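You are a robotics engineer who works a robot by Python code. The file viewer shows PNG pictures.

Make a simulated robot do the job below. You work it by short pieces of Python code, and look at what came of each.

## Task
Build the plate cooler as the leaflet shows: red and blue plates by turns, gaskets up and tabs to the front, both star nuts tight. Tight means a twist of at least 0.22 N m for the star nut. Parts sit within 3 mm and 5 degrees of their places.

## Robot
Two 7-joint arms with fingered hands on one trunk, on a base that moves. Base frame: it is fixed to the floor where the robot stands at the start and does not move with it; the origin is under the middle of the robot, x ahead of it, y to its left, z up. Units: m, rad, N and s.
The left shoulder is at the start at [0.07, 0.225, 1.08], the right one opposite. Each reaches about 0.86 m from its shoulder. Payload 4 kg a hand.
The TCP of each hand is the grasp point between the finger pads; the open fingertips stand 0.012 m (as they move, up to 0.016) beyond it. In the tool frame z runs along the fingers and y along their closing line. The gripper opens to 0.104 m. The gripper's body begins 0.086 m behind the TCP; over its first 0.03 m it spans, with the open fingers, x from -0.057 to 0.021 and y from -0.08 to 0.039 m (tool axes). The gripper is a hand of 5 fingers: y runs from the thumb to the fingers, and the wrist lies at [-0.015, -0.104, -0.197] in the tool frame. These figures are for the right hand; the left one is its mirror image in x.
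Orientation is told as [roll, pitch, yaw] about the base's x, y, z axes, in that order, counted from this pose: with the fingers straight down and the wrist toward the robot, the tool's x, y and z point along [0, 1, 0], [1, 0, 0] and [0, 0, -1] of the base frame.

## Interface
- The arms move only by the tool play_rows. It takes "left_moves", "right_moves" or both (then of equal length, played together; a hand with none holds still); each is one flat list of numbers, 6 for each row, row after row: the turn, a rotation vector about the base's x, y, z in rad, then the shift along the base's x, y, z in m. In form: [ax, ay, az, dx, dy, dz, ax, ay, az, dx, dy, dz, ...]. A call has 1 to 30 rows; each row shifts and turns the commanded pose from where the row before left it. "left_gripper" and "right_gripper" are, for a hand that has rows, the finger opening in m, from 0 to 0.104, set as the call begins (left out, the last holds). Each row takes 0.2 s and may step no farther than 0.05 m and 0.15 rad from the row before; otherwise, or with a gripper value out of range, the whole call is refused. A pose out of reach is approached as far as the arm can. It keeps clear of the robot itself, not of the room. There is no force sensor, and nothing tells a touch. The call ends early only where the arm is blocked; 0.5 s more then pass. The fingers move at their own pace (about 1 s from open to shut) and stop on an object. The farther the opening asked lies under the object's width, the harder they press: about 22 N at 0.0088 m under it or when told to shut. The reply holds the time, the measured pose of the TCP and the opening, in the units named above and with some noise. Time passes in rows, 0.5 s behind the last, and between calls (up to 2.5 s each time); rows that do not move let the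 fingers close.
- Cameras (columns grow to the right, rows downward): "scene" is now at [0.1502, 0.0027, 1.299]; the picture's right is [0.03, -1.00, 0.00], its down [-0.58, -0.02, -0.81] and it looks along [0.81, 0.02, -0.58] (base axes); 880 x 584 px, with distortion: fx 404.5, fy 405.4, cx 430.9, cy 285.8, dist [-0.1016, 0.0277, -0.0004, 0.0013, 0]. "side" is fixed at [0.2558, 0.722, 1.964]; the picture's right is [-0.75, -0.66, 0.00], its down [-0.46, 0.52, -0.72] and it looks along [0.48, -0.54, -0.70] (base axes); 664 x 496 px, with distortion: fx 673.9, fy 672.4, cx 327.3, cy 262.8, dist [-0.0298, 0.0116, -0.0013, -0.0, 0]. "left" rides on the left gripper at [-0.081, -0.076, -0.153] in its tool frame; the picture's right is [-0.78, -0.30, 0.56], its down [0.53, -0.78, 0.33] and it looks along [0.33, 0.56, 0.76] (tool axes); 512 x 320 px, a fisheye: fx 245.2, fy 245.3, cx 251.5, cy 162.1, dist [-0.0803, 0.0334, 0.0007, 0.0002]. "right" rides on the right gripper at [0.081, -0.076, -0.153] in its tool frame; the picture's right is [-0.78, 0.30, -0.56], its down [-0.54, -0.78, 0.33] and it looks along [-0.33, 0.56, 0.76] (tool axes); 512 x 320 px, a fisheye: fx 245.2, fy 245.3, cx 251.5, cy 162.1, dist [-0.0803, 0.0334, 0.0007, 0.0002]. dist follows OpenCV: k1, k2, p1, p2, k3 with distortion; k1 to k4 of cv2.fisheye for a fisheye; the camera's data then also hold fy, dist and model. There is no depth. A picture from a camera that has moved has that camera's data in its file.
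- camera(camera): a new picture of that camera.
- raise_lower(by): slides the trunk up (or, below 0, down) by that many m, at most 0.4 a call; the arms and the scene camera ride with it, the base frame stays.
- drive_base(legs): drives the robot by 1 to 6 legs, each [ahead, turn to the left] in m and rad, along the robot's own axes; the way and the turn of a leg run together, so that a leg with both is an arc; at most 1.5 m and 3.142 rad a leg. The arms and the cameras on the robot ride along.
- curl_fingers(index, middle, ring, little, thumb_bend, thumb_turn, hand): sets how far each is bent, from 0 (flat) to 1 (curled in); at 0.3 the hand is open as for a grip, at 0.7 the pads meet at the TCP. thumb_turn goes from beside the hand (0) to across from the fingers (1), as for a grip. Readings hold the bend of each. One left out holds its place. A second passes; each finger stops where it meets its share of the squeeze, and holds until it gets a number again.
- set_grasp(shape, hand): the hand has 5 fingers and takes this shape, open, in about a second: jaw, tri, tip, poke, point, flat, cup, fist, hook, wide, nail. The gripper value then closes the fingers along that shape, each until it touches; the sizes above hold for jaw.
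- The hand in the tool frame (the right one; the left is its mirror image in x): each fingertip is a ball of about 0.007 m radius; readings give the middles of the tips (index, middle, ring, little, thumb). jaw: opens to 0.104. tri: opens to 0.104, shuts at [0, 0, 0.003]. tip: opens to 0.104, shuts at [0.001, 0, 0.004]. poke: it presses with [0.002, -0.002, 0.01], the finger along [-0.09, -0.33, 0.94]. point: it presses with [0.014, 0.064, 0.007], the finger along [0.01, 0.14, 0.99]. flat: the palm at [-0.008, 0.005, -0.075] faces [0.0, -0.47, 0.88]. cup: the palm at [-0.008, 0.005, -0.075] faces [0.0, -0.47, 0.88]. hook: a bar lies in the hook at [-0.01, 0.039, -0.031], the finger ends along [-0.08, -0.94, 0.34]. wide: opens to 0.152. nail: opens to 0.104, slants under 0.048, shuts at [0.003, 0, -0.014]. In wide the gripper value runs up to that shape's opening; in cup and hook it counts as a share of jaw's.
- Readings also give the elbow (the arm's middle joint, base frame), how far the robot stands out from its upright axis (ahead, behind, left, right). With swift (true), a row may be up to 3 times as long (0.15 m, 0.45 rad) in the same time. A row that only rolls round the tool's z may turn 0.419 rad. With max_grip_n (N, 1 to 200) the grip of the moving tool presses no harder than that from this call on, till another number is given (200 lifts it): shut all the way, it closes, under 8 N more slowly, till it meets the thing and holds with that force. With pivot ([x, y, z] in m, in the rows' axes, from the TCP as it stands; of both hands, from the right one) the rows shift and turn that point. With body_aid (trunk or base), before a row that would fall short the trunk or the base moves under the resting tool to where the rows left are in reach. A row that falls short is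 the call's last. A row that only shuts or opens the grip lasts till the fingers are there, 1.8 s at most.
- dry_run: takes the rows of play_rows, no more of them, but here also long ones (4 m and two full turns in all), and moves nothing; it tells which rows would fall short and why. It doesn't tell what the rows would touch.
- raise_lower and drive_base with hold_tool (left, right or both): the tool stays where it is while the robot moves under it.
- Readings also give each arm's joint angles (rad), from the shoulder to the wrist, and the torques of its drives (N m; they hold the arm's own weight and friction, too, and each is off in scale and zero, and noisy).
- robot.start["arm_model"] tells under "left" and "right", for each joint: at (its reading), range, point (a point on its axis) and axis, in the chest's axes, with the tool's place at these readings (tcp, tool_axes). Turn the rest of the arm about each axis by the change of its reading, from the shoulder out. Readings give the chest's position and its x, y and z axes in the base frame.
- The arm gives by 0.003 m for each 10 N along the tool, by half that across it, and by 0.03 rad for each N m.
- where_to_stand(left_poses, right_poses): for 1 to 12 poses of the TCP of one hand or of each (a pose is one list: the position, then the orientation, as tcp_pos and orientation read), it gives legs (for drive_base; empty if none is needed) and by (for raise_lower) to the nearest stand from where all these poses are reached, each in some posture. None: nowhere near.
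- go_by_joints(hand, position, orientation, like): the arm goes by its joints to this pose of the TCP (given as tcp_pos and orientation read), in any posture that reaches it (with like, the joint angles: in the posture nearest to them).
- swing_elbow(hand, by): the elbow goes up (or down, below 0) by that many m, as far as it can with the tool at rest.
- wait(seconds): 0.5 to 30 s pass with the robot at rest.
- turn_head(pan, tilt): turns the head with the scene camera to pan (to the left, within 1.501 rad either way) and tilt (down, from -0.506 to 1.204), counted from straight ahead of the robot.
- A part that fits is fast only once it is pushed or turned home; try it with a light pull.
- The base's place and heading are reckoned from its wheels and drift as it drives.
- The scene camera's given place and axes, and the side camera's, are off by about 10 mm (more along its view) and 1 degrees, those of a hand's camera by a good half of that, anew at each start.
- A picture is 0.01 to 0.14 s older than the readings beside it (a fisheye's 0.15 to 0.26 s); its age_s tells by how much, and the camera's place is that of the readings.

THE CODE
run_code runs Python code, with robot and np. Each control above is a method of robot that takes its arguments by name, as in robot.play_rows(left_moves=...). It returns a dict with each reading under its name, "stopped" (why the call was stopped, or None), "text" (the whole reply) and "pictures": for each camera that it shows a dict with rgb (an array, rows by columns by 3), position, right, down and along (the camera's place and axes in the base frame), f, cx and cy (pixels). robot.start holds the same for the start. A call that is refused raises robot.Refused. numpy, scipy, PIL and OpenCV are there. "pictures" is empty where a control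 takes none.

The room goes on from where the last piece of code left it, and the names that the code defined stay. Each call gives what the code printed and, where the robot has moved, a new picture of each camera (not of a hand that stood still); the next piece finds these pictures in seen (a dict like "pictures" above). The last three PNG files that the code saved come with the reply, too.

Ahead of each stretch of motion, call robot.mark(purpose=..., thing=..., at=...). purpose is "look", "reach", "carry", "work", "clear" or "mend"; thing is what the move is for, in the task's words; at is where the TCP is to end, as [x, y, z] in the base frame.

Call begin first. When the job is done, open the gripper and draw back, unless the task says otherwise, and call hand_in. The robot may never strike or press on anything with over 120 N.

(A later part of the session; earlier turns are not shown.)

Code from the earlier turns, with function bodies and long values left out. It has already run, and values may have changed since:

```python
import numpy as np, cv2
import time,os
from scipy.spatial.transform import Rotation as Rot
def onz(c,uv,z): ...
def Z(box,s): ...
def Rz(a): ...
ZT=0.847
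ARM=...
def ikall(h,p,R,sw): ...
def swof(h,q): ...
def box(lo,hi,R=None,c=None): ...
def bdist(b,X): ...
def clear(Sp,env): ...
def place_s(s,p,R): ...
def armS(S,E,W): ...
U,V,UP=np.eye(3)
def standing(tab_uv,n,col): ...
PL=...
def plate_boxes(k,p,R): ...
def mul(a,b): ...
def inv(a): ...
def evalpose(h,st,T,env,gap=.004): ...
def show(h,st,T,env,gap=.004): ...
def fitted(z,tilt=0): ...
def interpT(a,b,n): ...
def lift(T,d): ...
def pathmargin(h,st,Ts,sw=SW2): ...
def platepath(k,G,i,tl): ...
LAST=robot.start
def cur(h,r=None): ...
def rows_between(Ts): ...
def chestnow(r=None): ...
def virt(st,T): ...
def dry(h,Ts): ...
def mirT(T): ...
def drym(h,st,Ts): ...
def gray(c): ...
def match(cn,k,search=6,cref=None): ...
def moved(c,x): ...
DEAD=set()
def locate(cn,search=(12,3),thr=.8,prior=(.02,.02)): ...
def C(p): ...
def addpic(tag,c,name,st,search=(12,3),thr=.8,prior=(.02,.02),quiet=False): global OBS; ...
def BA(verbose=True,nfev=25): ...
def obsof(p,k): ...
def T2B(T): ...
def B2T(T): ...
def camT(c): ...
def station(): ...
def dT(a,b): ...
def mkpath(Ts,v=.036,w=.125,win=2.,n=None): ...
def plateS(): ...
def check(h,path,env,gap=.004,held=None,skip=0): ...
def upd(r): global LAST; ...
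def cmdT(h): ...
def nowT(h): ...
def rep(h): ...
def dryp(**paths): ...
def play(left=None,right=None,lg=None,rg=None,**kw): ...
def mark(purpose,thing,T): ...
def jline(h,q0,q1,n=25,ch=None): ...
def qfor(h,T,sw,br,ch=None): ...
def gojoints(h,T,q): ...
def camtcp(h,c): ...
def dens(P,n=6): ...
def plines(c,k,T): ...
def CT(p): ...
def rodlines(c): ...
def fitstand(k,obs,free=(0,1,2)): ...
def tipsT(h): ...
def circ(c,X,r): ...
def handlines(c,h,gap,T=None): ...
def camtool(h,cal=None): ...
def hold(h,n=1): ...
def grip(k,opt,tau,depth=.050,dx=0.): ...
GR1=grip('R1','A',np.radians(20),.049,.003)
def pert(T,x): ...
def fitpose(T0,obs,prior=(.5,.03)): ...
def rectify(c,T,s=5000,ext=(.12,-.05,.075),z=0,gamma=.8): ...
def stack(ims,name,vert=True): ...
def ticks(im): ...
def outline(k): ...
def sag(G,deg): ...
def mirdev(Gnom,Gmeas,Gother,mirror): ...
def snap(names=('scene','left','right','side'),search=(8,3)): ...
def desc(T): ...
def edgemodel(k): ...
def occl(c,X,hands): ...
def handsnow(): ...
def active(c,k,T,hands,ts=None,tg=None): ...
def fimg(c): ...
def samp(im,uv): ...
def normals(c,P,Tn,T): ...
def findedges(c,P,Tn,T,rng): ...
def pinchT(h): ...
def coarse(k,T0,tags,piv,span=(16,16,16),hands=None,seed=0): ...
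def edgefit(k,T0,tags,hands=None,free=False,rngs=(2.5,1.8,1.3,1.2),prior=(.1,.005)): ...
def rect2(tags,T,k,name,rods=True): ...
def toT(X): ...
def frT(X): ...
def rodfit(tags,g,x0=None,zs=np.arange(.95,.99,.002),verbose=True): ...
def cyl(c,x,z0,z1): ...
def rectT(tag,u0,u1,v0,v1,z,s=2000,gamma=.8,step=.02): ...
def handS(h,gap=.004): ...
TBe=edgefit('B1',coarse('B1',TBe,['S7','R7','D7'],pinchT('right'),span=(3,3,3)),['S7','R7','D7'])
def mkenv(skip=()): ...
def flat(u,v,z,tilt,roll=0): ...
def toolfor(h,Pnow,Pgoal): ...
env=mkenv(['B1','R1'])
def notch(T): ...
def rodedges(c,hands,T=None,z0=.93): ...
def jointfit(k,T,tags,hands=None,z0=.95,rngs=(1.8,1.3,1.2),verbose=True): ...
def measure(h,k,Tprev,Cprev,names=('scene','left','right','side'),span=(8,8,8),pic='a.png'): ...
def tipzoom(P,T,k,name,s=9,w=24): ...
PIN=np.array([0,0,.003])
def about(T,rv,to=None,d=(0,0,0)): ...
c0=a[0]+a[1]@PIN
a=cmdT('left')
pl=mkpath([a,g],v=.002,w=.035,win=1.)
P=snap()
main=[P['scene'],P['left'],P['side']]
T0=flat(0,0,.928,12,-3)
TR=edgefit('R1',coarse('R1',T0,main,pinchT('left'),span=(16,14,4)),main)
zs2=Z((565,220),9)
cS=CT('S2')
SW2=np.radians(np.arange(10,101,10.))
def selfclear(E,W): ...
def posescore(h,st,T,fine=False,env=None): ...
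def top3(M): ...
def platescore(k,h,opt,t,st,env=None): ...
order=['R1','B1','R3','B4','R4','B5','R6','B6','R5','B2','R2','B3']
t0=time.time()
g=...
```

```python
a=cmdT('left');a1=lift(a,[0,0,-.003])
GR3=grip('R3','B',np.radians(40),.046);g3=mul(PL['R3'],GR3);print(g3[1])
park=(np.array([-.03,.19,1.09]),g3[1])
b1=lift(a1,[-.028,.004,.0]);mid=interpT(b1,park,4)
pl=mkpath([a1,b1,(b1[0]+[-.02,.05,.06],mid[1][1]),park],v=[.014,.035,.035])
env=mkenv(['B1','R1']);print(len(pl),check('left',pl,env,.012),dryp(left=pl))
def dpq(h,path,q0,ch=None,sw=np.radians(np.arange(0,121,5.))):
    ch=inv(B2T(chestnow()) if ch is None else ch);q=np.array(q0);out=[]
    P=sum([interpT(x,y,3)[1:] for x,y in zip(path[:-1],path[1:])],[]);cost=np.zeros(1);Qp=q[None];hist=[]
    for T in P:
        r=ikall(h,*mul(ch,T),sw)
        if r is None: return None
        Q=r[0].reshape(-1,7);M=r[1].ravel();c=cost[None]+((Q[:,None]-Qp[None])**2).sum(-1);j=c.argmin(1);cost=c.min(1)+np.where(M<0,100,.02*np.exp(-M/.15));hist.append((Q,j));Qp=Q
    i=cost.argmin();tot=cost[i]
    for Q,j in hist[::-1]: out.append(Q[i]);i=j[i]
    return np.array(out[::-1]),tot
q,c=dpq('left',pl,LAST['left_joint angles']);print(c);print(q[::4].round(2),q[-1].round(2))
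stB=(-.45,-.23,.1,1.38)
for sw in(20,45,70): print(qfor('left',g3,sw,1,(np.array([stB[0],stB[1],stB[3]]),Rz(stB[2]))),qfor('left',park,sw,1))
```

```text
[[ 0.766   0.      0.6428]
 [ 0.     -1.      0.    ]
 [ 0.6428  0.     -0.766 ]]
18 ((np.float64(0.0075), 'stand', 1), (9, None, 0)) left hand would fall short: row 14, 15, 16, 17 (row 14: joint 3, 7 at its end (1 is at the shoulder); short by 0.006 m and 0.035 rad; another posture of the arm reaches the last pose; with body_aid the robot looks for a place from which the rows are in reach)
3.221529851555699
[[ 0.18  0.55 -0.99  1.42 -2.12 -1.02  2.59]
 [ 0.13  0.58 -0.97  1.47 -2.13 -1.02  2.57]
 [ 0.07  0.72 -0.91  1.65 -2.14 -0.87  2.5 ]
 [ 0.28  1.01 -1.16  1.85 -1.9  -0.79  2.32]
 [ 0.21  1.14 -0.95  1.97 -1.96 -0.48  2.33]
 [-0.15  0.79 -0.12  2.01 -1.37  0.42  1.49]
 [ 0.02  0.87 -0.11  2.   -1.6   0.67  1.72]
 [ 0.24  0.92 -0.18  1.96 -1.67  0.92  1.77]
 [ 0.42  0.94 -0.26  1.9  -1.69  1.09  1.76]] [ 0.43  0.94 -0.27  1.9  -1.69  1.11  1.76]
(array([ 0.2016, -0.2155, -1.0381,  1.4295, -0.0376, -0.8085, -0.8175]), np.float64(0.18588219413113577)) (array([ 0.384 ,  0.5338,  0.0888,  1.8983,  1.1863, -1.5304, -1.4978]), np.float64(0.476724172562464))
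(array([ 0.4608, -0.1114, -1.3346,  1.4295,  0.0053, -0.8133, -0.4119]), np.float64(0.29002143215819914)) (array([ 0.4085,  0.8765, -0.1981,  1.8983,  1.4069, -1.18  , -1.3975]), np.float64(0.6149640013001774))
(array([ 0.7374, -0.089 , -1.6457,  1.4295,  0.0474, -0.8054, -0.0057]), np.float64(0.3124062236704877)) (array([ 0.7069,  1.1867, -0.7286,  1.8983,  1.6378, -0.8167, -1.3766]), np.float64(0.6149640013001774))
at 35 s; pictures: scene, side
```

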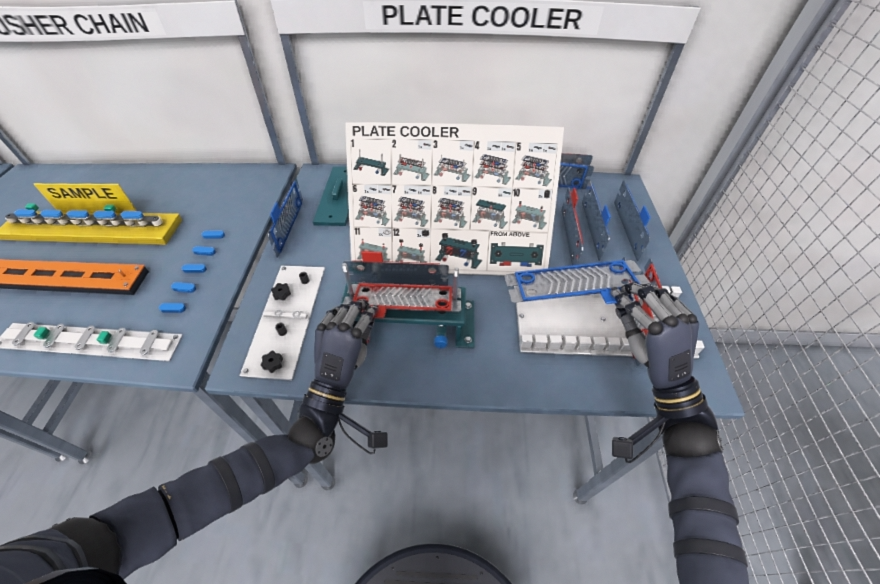

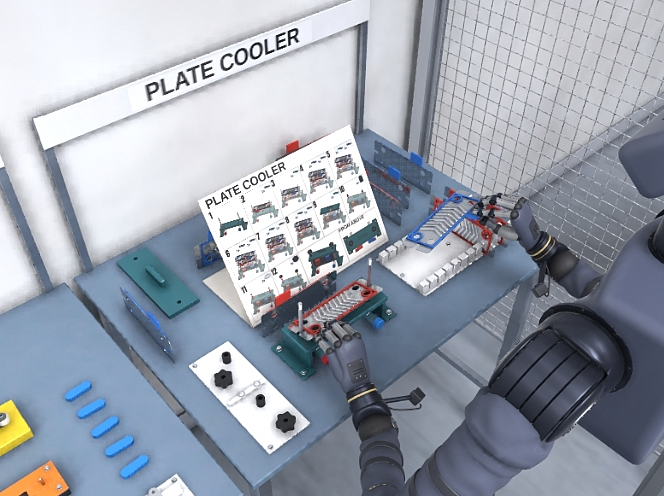

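```python
def virtT(st,T): return B2T(virt(st,T))
def layposes(G,i,opt):
    Gs=sag(G,16 if opt=='A' else 3)
    return [mul(flat(0,0,1.045,6),Gs),mul(flat(0,0,1.0,6),Gs),mul(flat(0,0,.923+.0025*i,28 if opt=='A' else 14),Gs)]
def thin(p,n):
    idx=np.unique(np.round(np.linspace(0,len(p)-1,min(len(p),n))).astype(int));return [p[i] for i in idx]
Rv=mul(PL['R1'],GR1)[1];mid=interpT(b1,(b1[0],Rv),5)
pl=mkpath([a1,b1,(b1[0]+[-.02,.02,.06],mid[2][1]),(np.array([-.07,.14,1.06]),interpT((b1[0],mid[3][1]),park,4)[1][1]),park],v=[.014,.035,.035,.035])
print(len(pl),check('left',pl,env,.012),dryp(left=pl))
q,c=dpq('left',pl,LAST['left_joint angles']);print(c);print(q[::5].round(2),q[-1].round(2))
for stB in[(-.45,-.23,.1,1.38),(-.45,-.2,0,1.38),(-.42,-.25,0,1.4)]:
    L=layposes(GR3,2,'B');ch=[lift(g3,[0,0,.1]),g3,lift(g3,[0,0,.09]),lift(L[0],[-.03,-.12,.02])]+L
    print(stB,dryp(left=thin(pl,12)+[virtT(stB,T) for T in ch]))
```

```text
24 ((np.float64(0.0075), 'stand', 1), (9, None, 0)) every row is in reach
1.0664937411804654
[[ 0.18  0.55 -0.99  1.42 -2.12 -1.02  2.59]
 [ 0.17  0.63 -1.06  1.52 -2.01 -1.05  2.51]
 [ 0.1   0.77 -0.98  1.86 -1.58 -0.83  2.22]
 [ 0.09  0.88 -0.86  2.15 -0.86 -0.75  1.74]
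 [ 0.1   0.98 -0.59  2.24 -0.07 -0.64  1.06]
 [ 0.22  1.07 -0.44  2.19  0.68 -0.67  0.34]
 [ 0.3   1.1  -0.43  2.11  1.02 -0.66 -0.2 ]
 [ 0.4   1.12 -0.46  2.03  1.31 -0.71 -0.71]
 [ 0.52  1.13 -0.53  1.95  1.51 -0.81 -1.15]
 [ 0.6   1.13 -0.58  1.9   1.59 -0.89 -1.37]] [ 0.6   1.13 -0.58  1.9   1.59 -0.89 -1.37]
(-0.45, -0.23, 0.1, 1.38) every row is in reach
(-0.45, -0.2, 0, 1.38) every row is in reach
(-0.42, -0.25, 0, 1.4) left hand would fall short: row 17 (row 17: joint 3 at its end (1 is at the shoulder); short by 0.022 m and 0.0 rad; another posture of the arm reaches the last pose; with body_aid the robot looks for a place from which the rows are in reach)
at 35 s; pictures: scene, side
```

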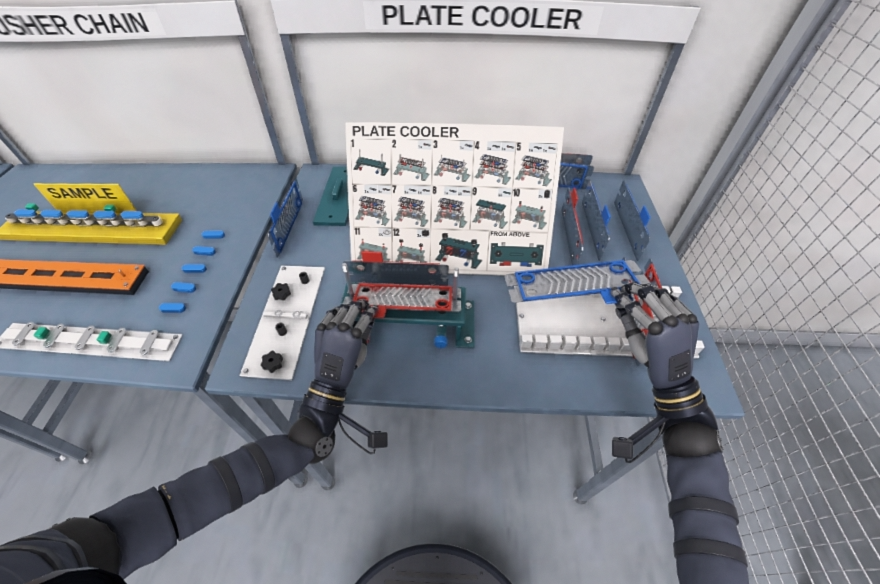

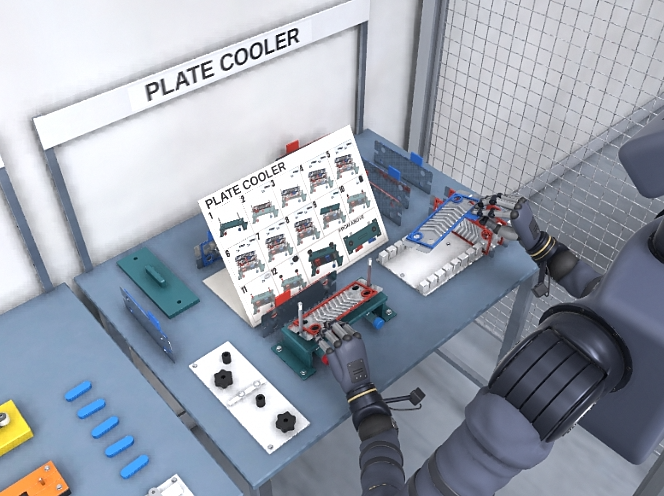

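```python
mark('carry','first red plate',a1)
play(left=[a,a1])
mark('clear','first red plate',b1)
play(left=hold('left'),lg=.012)
play(left=mkpath([a1,b1],v=.009,win=1.5))
P=snap(('scene','left','side','right'));main=[P['scene'],P['side']]
T0=flat(0,0,.9115,0,0);TR=edgefit('R1',coarse('R1',T0,main,T0[0],span=(6,6,3)),main);print(desc(TR));notch(TR);rect2(main,TR,'R1','a.png')
```

```text
left at [-0.0491  0.0501  0.9355] err mm [0.3 1.  0.9] rot [0.    0.004 0.002] gap 0.0 q [0.171, 0.552, -0.969, 1.421, -2.126, -1.005, 2.594] elb [-0.45  0.3   1.03] t 35.3
left at [-0.0488  0.05    0.9354] err mm [0.6 0.9 0.8] rot [-0.001  0.003 -0.   ] gap 0.0162 q [0.171, 0.55, -0.969, 1.419, -2.126, -1.005, 2.595] elb [-0.45  0.3   1.03] t 36.8
left at [-0.0757  0.0533  0.9354] err mm [1.7 0.3 0.8] rot [-0.001  0.003  0.001] gap 0.0122 q [0.11, 0.59, -0.972, 1.489, -2.124, -1.035, 2.562] elb [-0.48  0.31  1.03] t 38.1
S14 55 [ 0.     -0.0005  0.0006 -0.0006 -0.0002 -0.0001]
L14 27 [ 0.0018  0.0008  0.0012  0.0007  0.0006 -0.0013]
R14 31 [-0.0005  0.0014 -0.0009  0.0001  0.0005 -0.0007]
edgefit [('S14', 106, 0.18), ('D14', 79, 0.21)]  sd [0.0039 0.0086 0.0029 0.0003 0.0001 0.0003]
(array([-0.0012,  0.0004,  0.9122]), array([-0. , -5.1,  0.1]))
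  rod 1 in plate: along 94.0 across -1.3, plate above tip -92.3
  rod -1 in plate: along 94.8 across -1.2, plate above tip -92.2
at 38 s; pictures: scene, left, side, a.png
```

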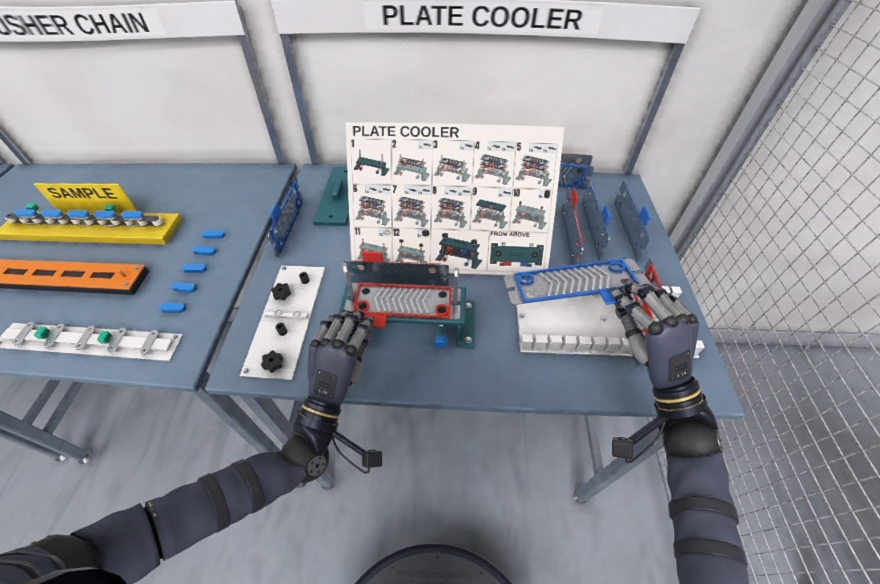

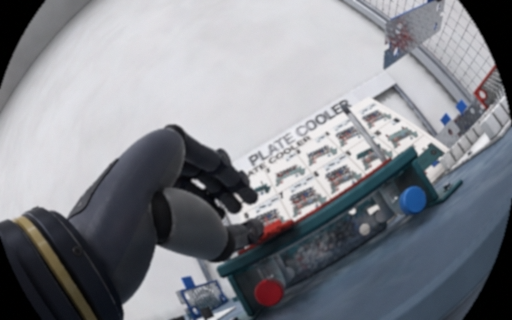

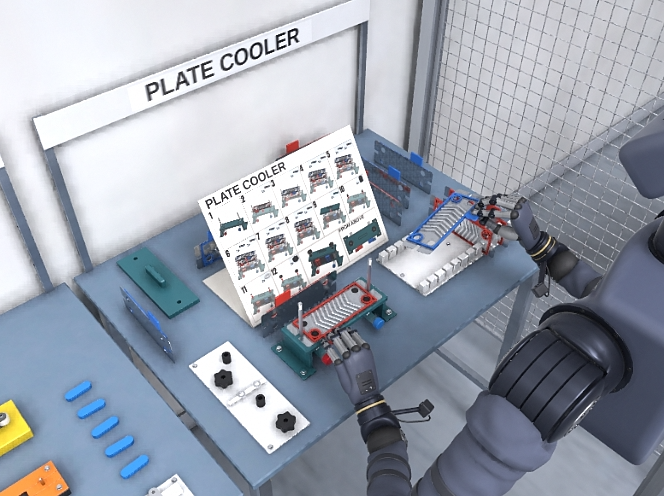

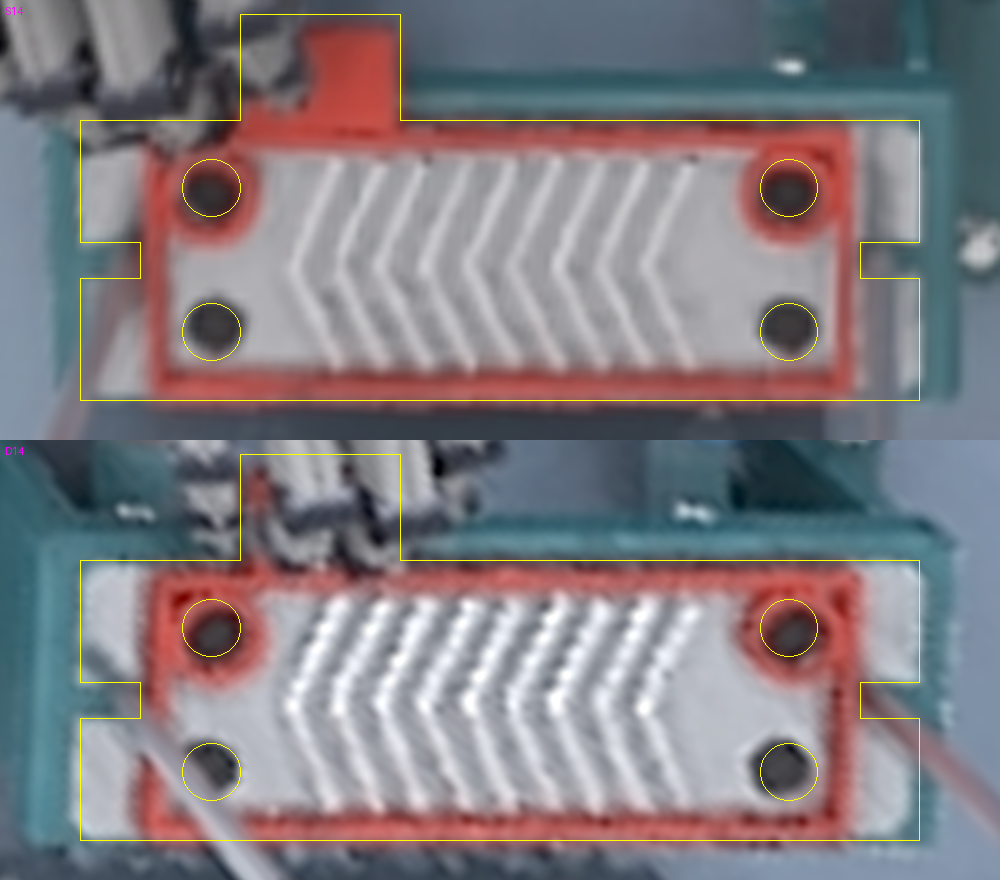

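```python
DEAD|={'portFL','portNL','portFR','portNR'}
main=[P['scene'],P['right'],P['side']]
TB=edgefit('B1',coarse('B1',TBe,main,pinchT('right'),span=(6,6,6)),main);print(desc(TBe),desc(TB))
STACK=.9135;DONE=['R1']
def envnow(extra=()):
    e=mkenv(DONE+list(extra));e['stack']=box([-.035,-.105,.9],[.035,.105,STACK]);e['tabR']=box([-.0615,.025,.911],[-.035,.065,STACK]);e['tabB']=box([-.0615,-.065,.911],[-.035,-.025,STACK]);return e
env=envnow(['B1'])
pl=mkpath([b1,(b1[0]+[-.02,.02,.06],mid[2][1]),(np.array([-.07,.14,1.06]),interpT((b1[0],mid[3][1]),park,4)[1][1]),park])
ar=cmdT('right');g=toolfor('right',TB,flat(0,0,1.03,7,-7));n=len(pl)-1
pr=mkpath([ar,lift(g,[-.01,-.05,.015]),g],v=[.03,.015],n=14);pr=[ar]*(n+1-len(pr)+2)+pr;pl=pl+[pl[-1]]*(len(pr)-len(pl))
def pairclear(pl,pr,Gl=None,Gr=None,gl=.012,gr=.012):
    w=9
    for x,y in zip(pl,pr):
        A=place_s(handS('left',gl),*x);B=place_s(handS('right',gr),*y)
        if Gl is not None: A=np.r_[A,place_s(plateS(),*mul(x,inv(Gl)))]
        if Gr is not None: B=np.r_[B,place_s(plateS(),*mul(y,inv(Gr)))]
        w=min(w,(np.linalg.norm(A[:,None,:3]-B[None,:,:3],axis=-1)-A[:,None,3]-B[None,:,3]).min())
    return round(w,3)
Gc=mul(inv(TB),ar)
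print(len(pl),check('left',pl,env,.03,skip=1),check('right',pr,env,.004,Gc),pairclear(pl,pr,None,Gc));d=dryp(left=pl,right=pr);print(d)
print(dryp(right=thin(pr,10)+[toolfor('right',TB,flat(0,0,z,t,-7)) for z,t in((1.0,8),(.95,14),(.925,24))]))
assert d.startswith('every')
mark('carry','first blue plate',g)
play(left=pl,right=pr,lg=.026)
TB,P=measure('right','B1',TB,ar,span=(6,6,6));tipzoom(P,TB,'B1','b.png')
```

```text
edgefit [('S14', 97, 0.21), ('R14', 119, 0.21), ('D14', 77, 0.27)]  sd [0.0007 0.0023 0.0012 0.0001 0.0001 0.0001]
(array([-0.038 , -0.2771,  1.0281]), array([-9.8, 15. ,  5.7])) (array([-0.0386, -0.2758,  1.0306]), array([-8., 13.,  6.]))
24 ((np.float64(0.0147), 'tabR', 2), (9, None, 0)) ((np.float64(0.0545), 'rodR', 21), (np.float64(0.0079), 'rodR', 13)) 0.082
every row is in reach
every row is in reach
left at [-0.0302  0.1905  1.0917] err mm [-0.2  0.5  1.7] rot [-0.004  0.001 -0.001] gap 0.0259 q [1.19, 1.286, -1.326, 1.895, 1.812, -0.627, -1.431] elb [-0.41  0.45  1.28] t 43.2
right at [-0.0472 -0.0484  1.0446] err mm [ 0.7  1.2 -0.9] rot [-0.002  0.003  0.004] gap 0.0 q [0.028, -0.042, -0.543, 1.405, 0.18, 0.85, -0.408] elb [-0.48 -0.29  0.99] t 43.2
S15 51 [ 0.      0.0003  0.0004 -0.     -0.0001  0.0003]
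L15 16 [ 0.0012  0.0029 -0.0008 -0.0011  0.0018 -0.0014]
R15 20 [ 0.002   0.0001  0.0006 -0.0005  0.0005 -0.0002]
edgefit [('S15', 108, 0.13), ('R15', 119, 0.21), ('D15', 66, 0.31)]  sd [0.0007 0.0023 0.0011 0.0001 0.0001 0.0001]
joint [('S15', '102:0.04', '109:0.11', '9:0.53'), ('L15', '34:0.11', '65:0.19', '34:0.14'), ('R15', '40:0.06', '121:0.20', '29:0.12'), ('D15', '0:0.00', '66:0.20', '16:0.19')] sd [0.001  0.0027 0.0014 0.0002 0.0001 0.0003]
plate (array([0.0008, 0.0014, 1.0301]), array([-6.3,  6.6,  0. ])) moved in hand [0.8 1.4 0.1] [ 0.7 -0.4  0.4]
  rod 1 in plate: along 93.6 across 0.2, plate above tip 15.4
  rod -1 in plate: along 96.4 across 1.5, plate above tip 36.3
at 43 s; pictures: scene, right, left, side, a.png, b.png
```

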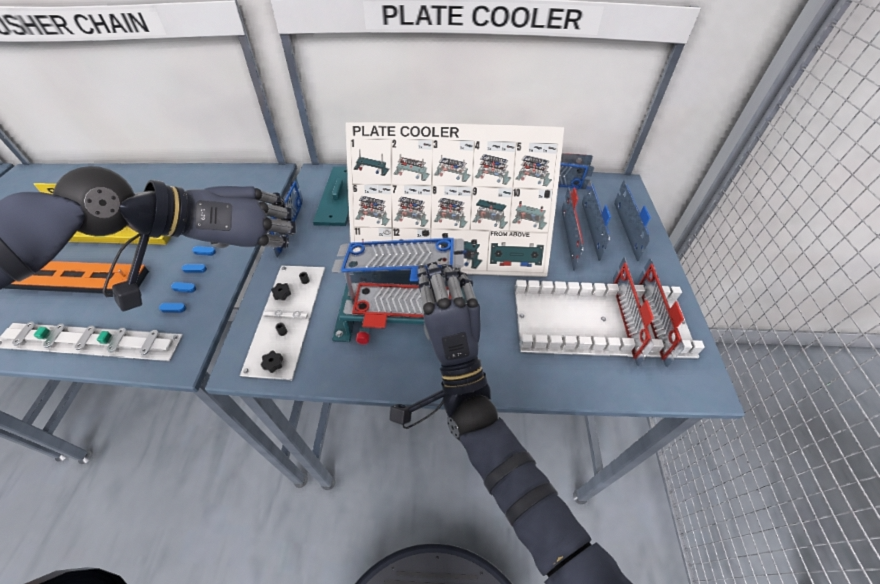

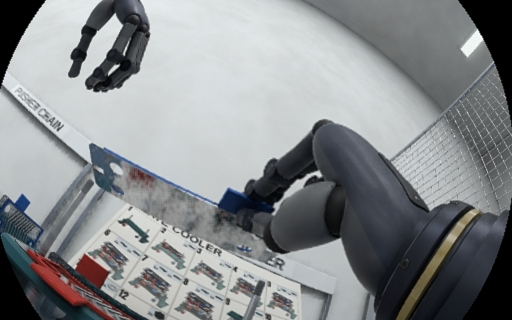

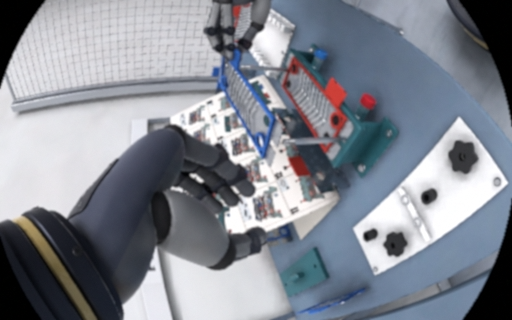

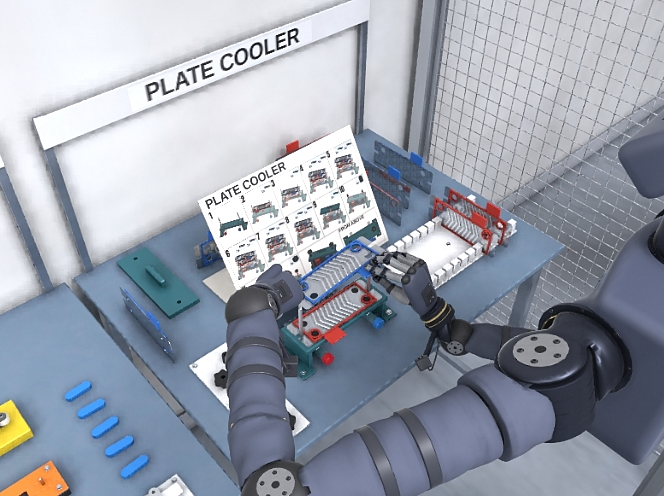

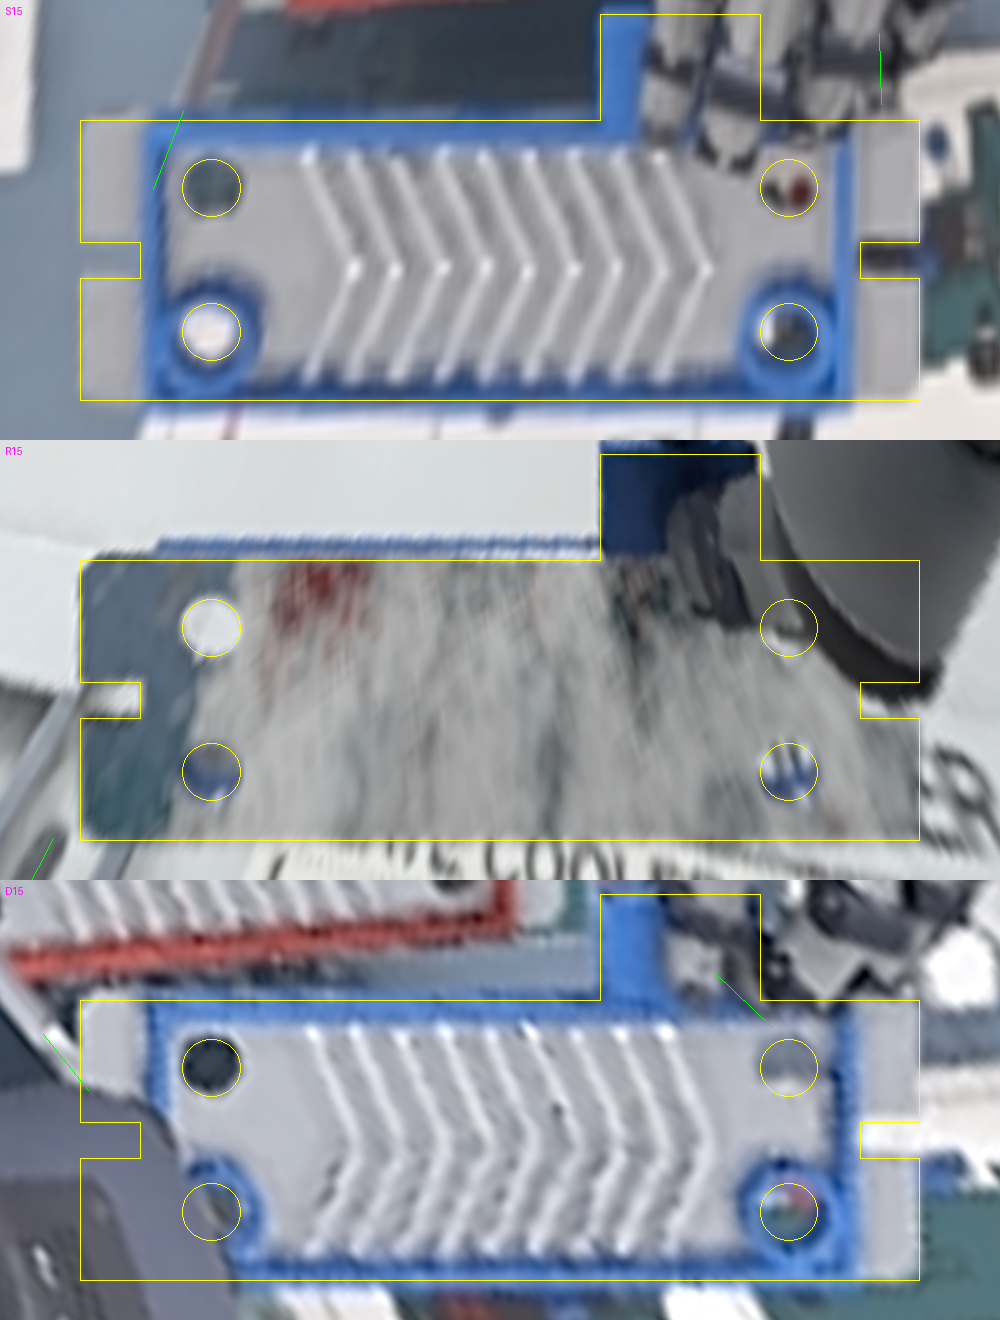

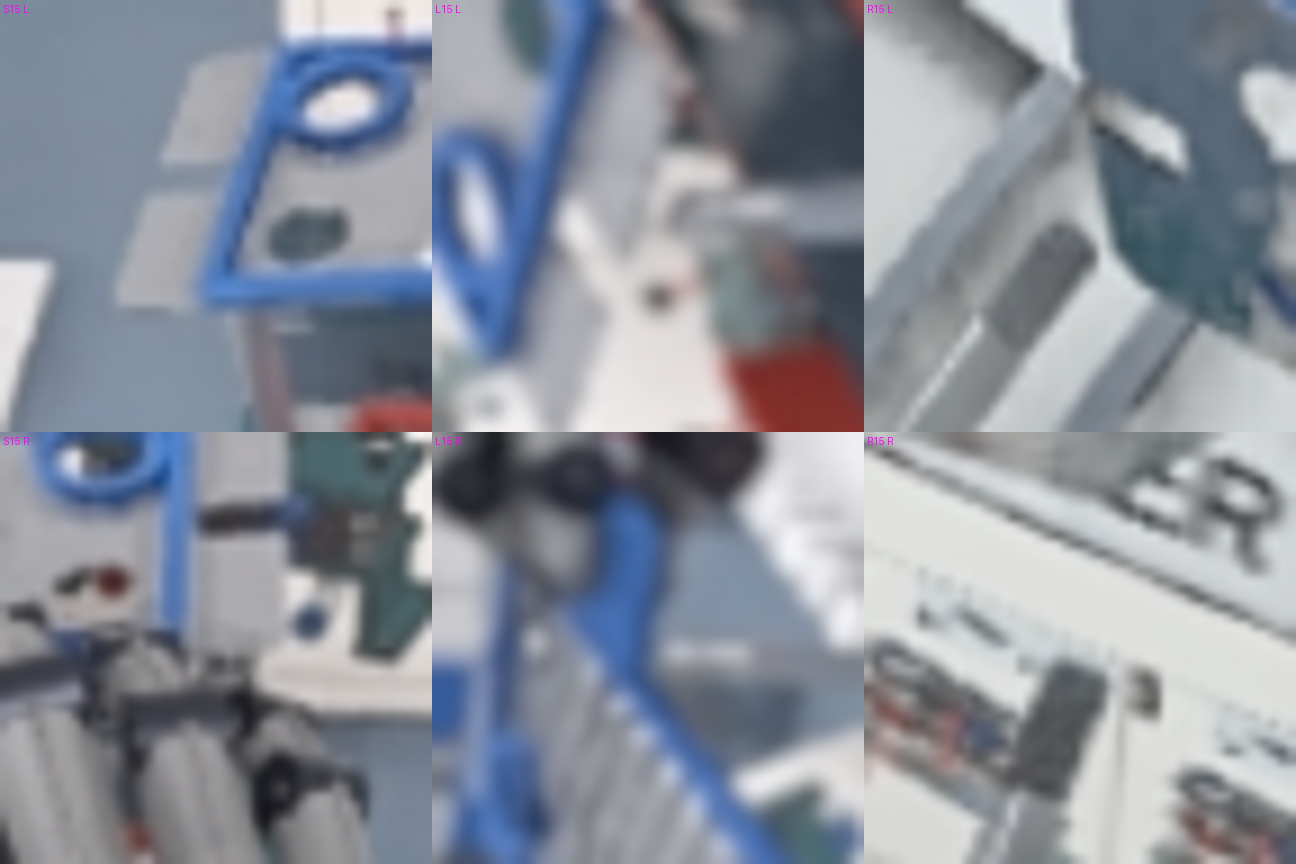

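```python
def goplate(h,Tnow,goals,v=.005,w=.03,thing='plate',purpose='carry'):
    a=cmdT(h);Ts=[a]+[toolfor(h,Tnow,g) for g in goals];p=mkpath(Ts,v=v,w=w,win=1.)
    c=check(h,p,{k:b for k,b in env.items() if not k.startswith('rod')},.004)[0];d=dryp(**{h:p});print(len(p)-1,'rows',c,d)
    assert d.startswith('every') and c[0]>.003
    mark(purpose,thing,p[-1]);play(**{h:p});return a
a=goplate('right',TB,[flat(0,-.0003,1.020,7,-7),flat(0,-.0003,1.010,7,-7)],thing='first blue plate')
TB,P=measure('right','B1',TB,a,span=(4,4,4),pic=None);tipzoom(P,TB,'B1','b.png')
```

```text
5 rows (np.float64(0.0442), 'table', 5) every row is in reach
right at [-0.0506 -0.0505  1.0269] err mm [-1.6  0.2  0.5] rot [ 0.002 -0.     0.003] gap 0.0 q [0.049, -0.014, -0.586, 1.34, 0.244, 0.911, -0.454] elb [-0.48 -0.3   0.99] t 44.7
S16 51 [ 0.     -0.      0.0004 -0.0001 -0.0002  0.0001]
L16 21 [ 0.002   0.0024 -0.0004 -0.0015  0.0012 -0.0013]
R16 21 [-0.     -0.0001  0.0012  0.0016 -0.0002 -0.0001]
edgefit [('S16', 107, 0.14), ('R16', 114, 0.19), ('D16', 66, 0.31)]  sd [0.0007 0.0025 0.0012 0.0001 0.0001 0.0001]
joint [('S16', '102:0.03', '107:0.20', '2:0.39'), ('L16', '42:0.13', '74:0.19', '25:0.10'), ('R16', '42:0.08', '116:0.17', '36:0.10'), ('D16', '0:0.00', '66:0.19', '7:0.10')] sd [0.001  0.0029 0.0014 0.0002 0.0001 0.0003]
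plate (array([ 0.0001, -0.0013,  1.0126]), array([-4.7,  6.8, -0.9])) moved in hand [ 0.1 -1.   2.6] [ 2.3 -0.3 -0.6]
  rod 1 in plate: along 96.0 across 1.1, plate above tip 0.4
  rod -1 in plate: along 93.4 across -0.9, plate above tip 15.7
at 45 s; pictures: scene, right, side, b.png
```

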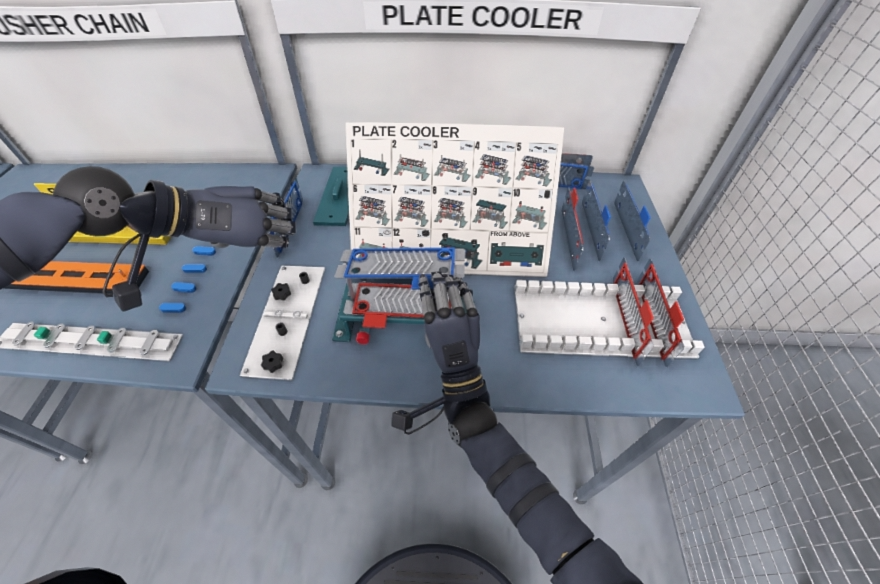

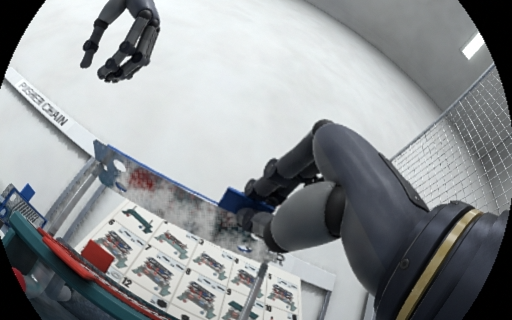

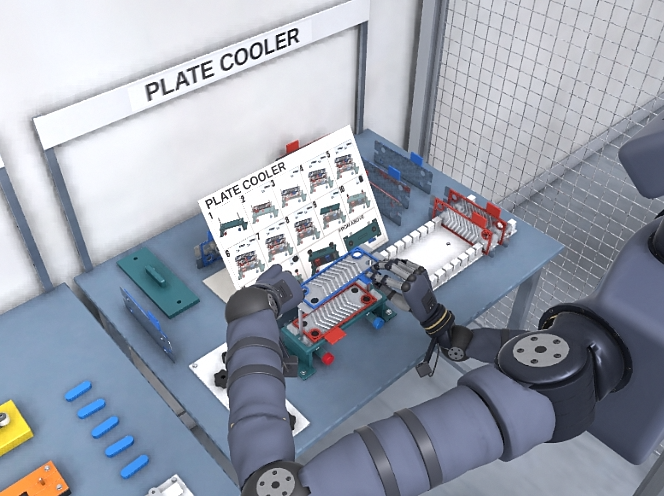

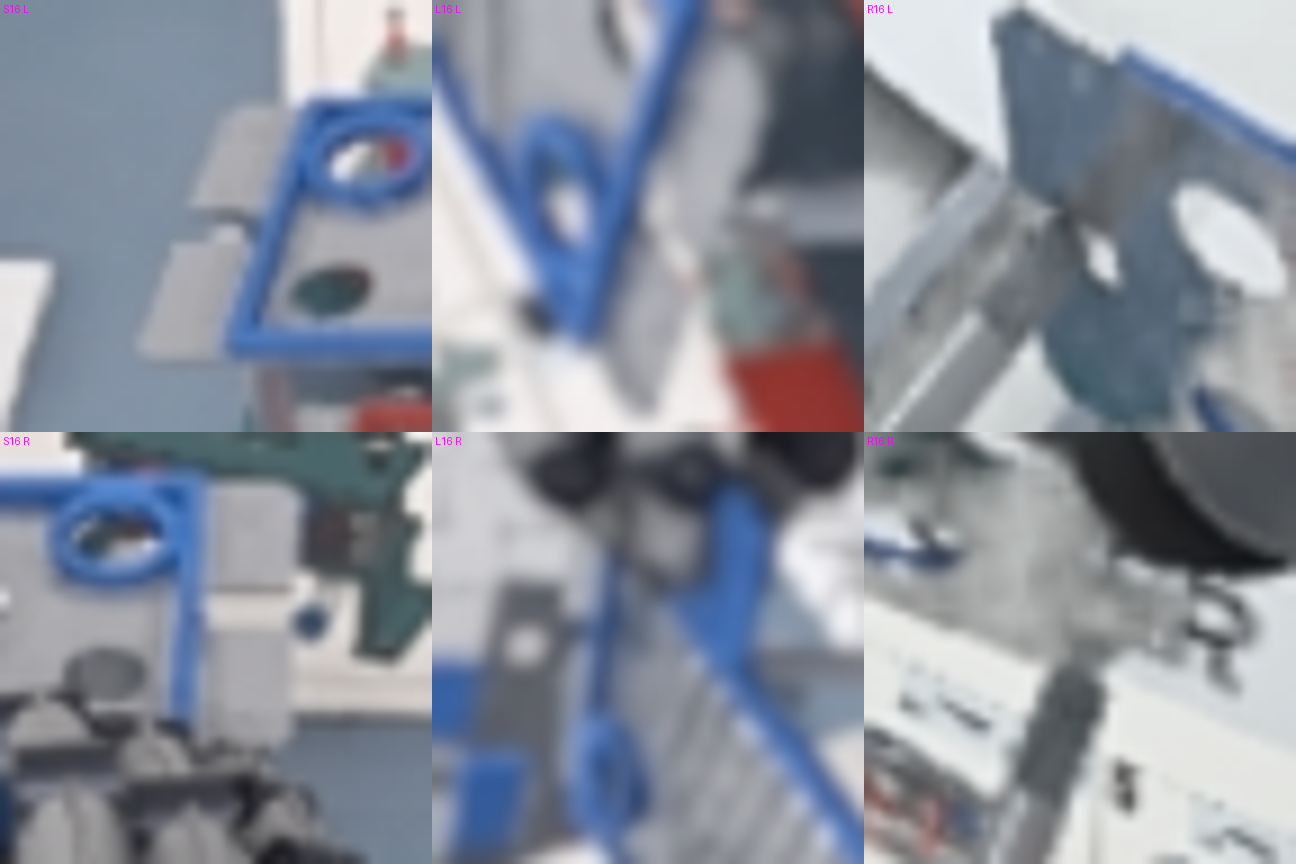

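```python
def squared(T,du=0,dv=0,dz=0,yaw=0):
    # same tilt and roll, notch line put over the rods
    x=T[1][:,0];R=Rz(np.radians(yaw)+np.arctan2(x[0],x[1]))@T[1];return np.array([du,dv,T[0][2]+dz]),R
a=goplate('right',TB,[squared(TB,-.0005,-.0003,-.001,.35)],v=.002,w=.01,thing='first blue plate')
TB,P=measure('right','B1',TB,a,span=(4,4,4),pic=None);tipzoom(P,TB,'B1','b.png')
```

```text
3 rows (np.float64(0.0424), 'table', 3) every row is in reach
right at [-0.0496 -0.0486  1.025 ] err mm [-0.8  1.9 -0.4] rot [0.    0.003 0.003] gap 0.0 q [0.056, -0.005, -0.593, 1.337, 0.244, 0.909, -0.438] elb [-0.47 -0.3   0.99] t 45.8
S17 52 [ 0.     -0.0001  0.0003 -0.0001 -0.0001 -0.    ]
L17 19 [ 0.0015  0.0016 -0.0005 -0.0013  0.0011 -0.0019]
R17 20 [ 0.0013 -0.0013  0.      0.0002  0.0003  0.0007]
edgefit [('S17', 109, 0.24), ('R17', 116, 0.18), ('D17', 74, 0.31)]  sd [0.0007 0.0024 0.0012 0.0001 0.0001 0.0001]
joint [('S17', '104:0.04', '109:0.20', '0:0.00'), ('L17', '40:0.12', '69:0.17', '24:0.13'), ('R17', '40:0.08', '116:0.18', '36:0.06'), ('D17', '0:0.00', '74:0.16', '7:0.36')] sd [0.001  0.0028 0.0014 0.0002 0.0001 0.0003]
plate (array([-0.0003, -0.0009,  1.0099]), array([-5.9,  7. ,  0. ])) moved in hand [ 0.2 -0.6 -1.7] [-1.2  0.3 -0. ]
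  rod 1 in plate: along 95.8 across -0.9, plate above tip -4.6
  rod -1 in plate: along 94.0 across 0.3, plate above tip 15.1
at 46 s; pictures: scene, side, b.png
```

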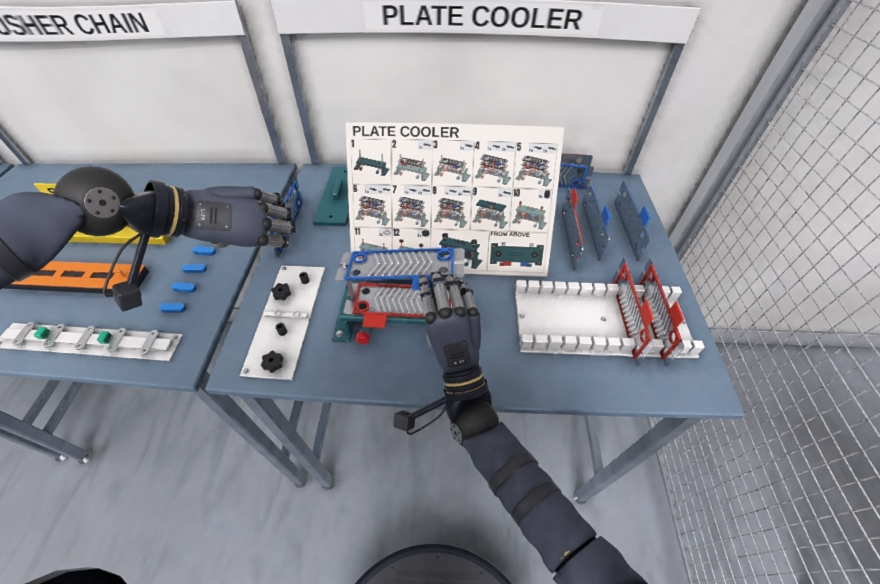

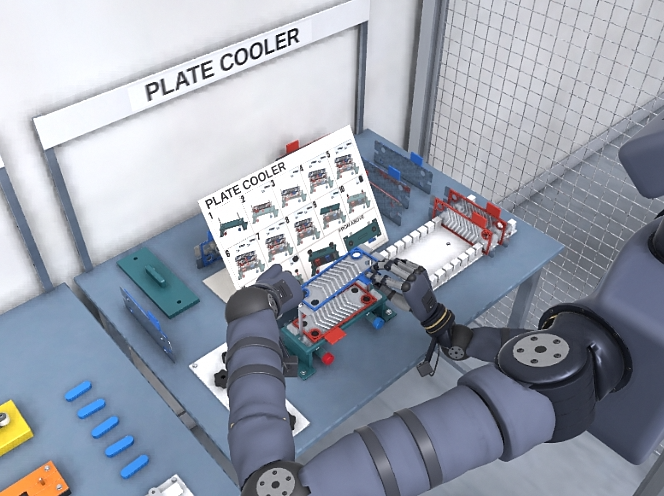

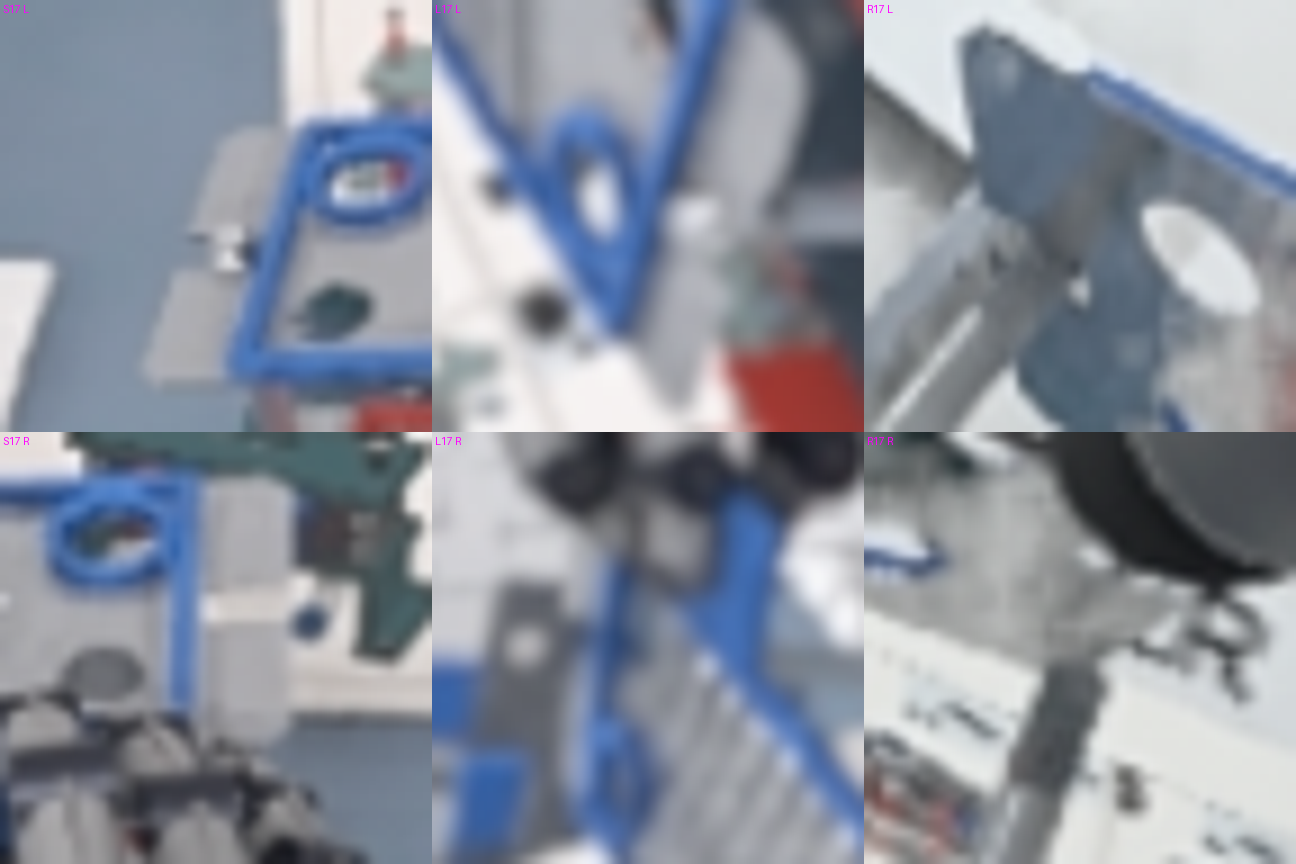

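```python
a=goplate('right',TB,[squared(TB,-.0004,-.0003,-.011),squared(TB,-.0004,-.0003,-.024)],v=[.007,.005],thing='first blue plate')
TB,P=measure('right','B1',TB,a,span=(5,5,5),pic=None);tipzoom(P,TB,'B1','b.png')
```

```text
6 rows (np.float64(0.0262), 'table', 6) every row is in reach
right at [-0.0493 -0.0489  0.9996] err mm [-0.1  0.7 -1.8] rot [-0.001  0.004 -0.001] gap 0.0 q [0.073, -0.024, -0.595, 1.229, 0.237, 0.991, -0.431] elb [-0.47 -0.29  0.99] t 47.3
S18 50 [-0.0001  0.0001  0.0002 -0.0001  0.0001  0.0001]
L18 23 [ 0.0017  0.002  -0.0008 -0.0013  0.0012 -0.0017]
R18 20 [-0.      0.0001  0.001   0.0004  0.0002 -0.0002]
edgefit [('S18', 106, 0.19), ('R18', 112, 0.19), ('D18', 68, 0.38)]  sd [0.0008 0.0023 0.0012 0.0001 0.0001 0.0001]
joint [('S18', '100:0.03', '105:0.17', '6:0.71'), ('L18', '48:0.13', '49:0.35', '12:0.08'), ('R18', '40:0.09', '114:0.20', '23:0.12'), ('D18', '0:0.00', '70:0.21', '11:0.29')] sd [0.0012 0.003  0.0015 0.0002 0.0001 0.0003]
plate (array([-0.0009,  0.0007,  0.9817]), array([-8.5,  7.5, -0.3])) moved in hand [-0.5  1.  -4.2] [-2.6  0.5  0.2]
  rod 1 in plate: along 94.7 across -1.4, plate above tip -36.9
  rod -1 in plate: along 96.2 across -0.5, plate above tip -8.7
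at 47 s; pictures: scene, right, side, b.png
```

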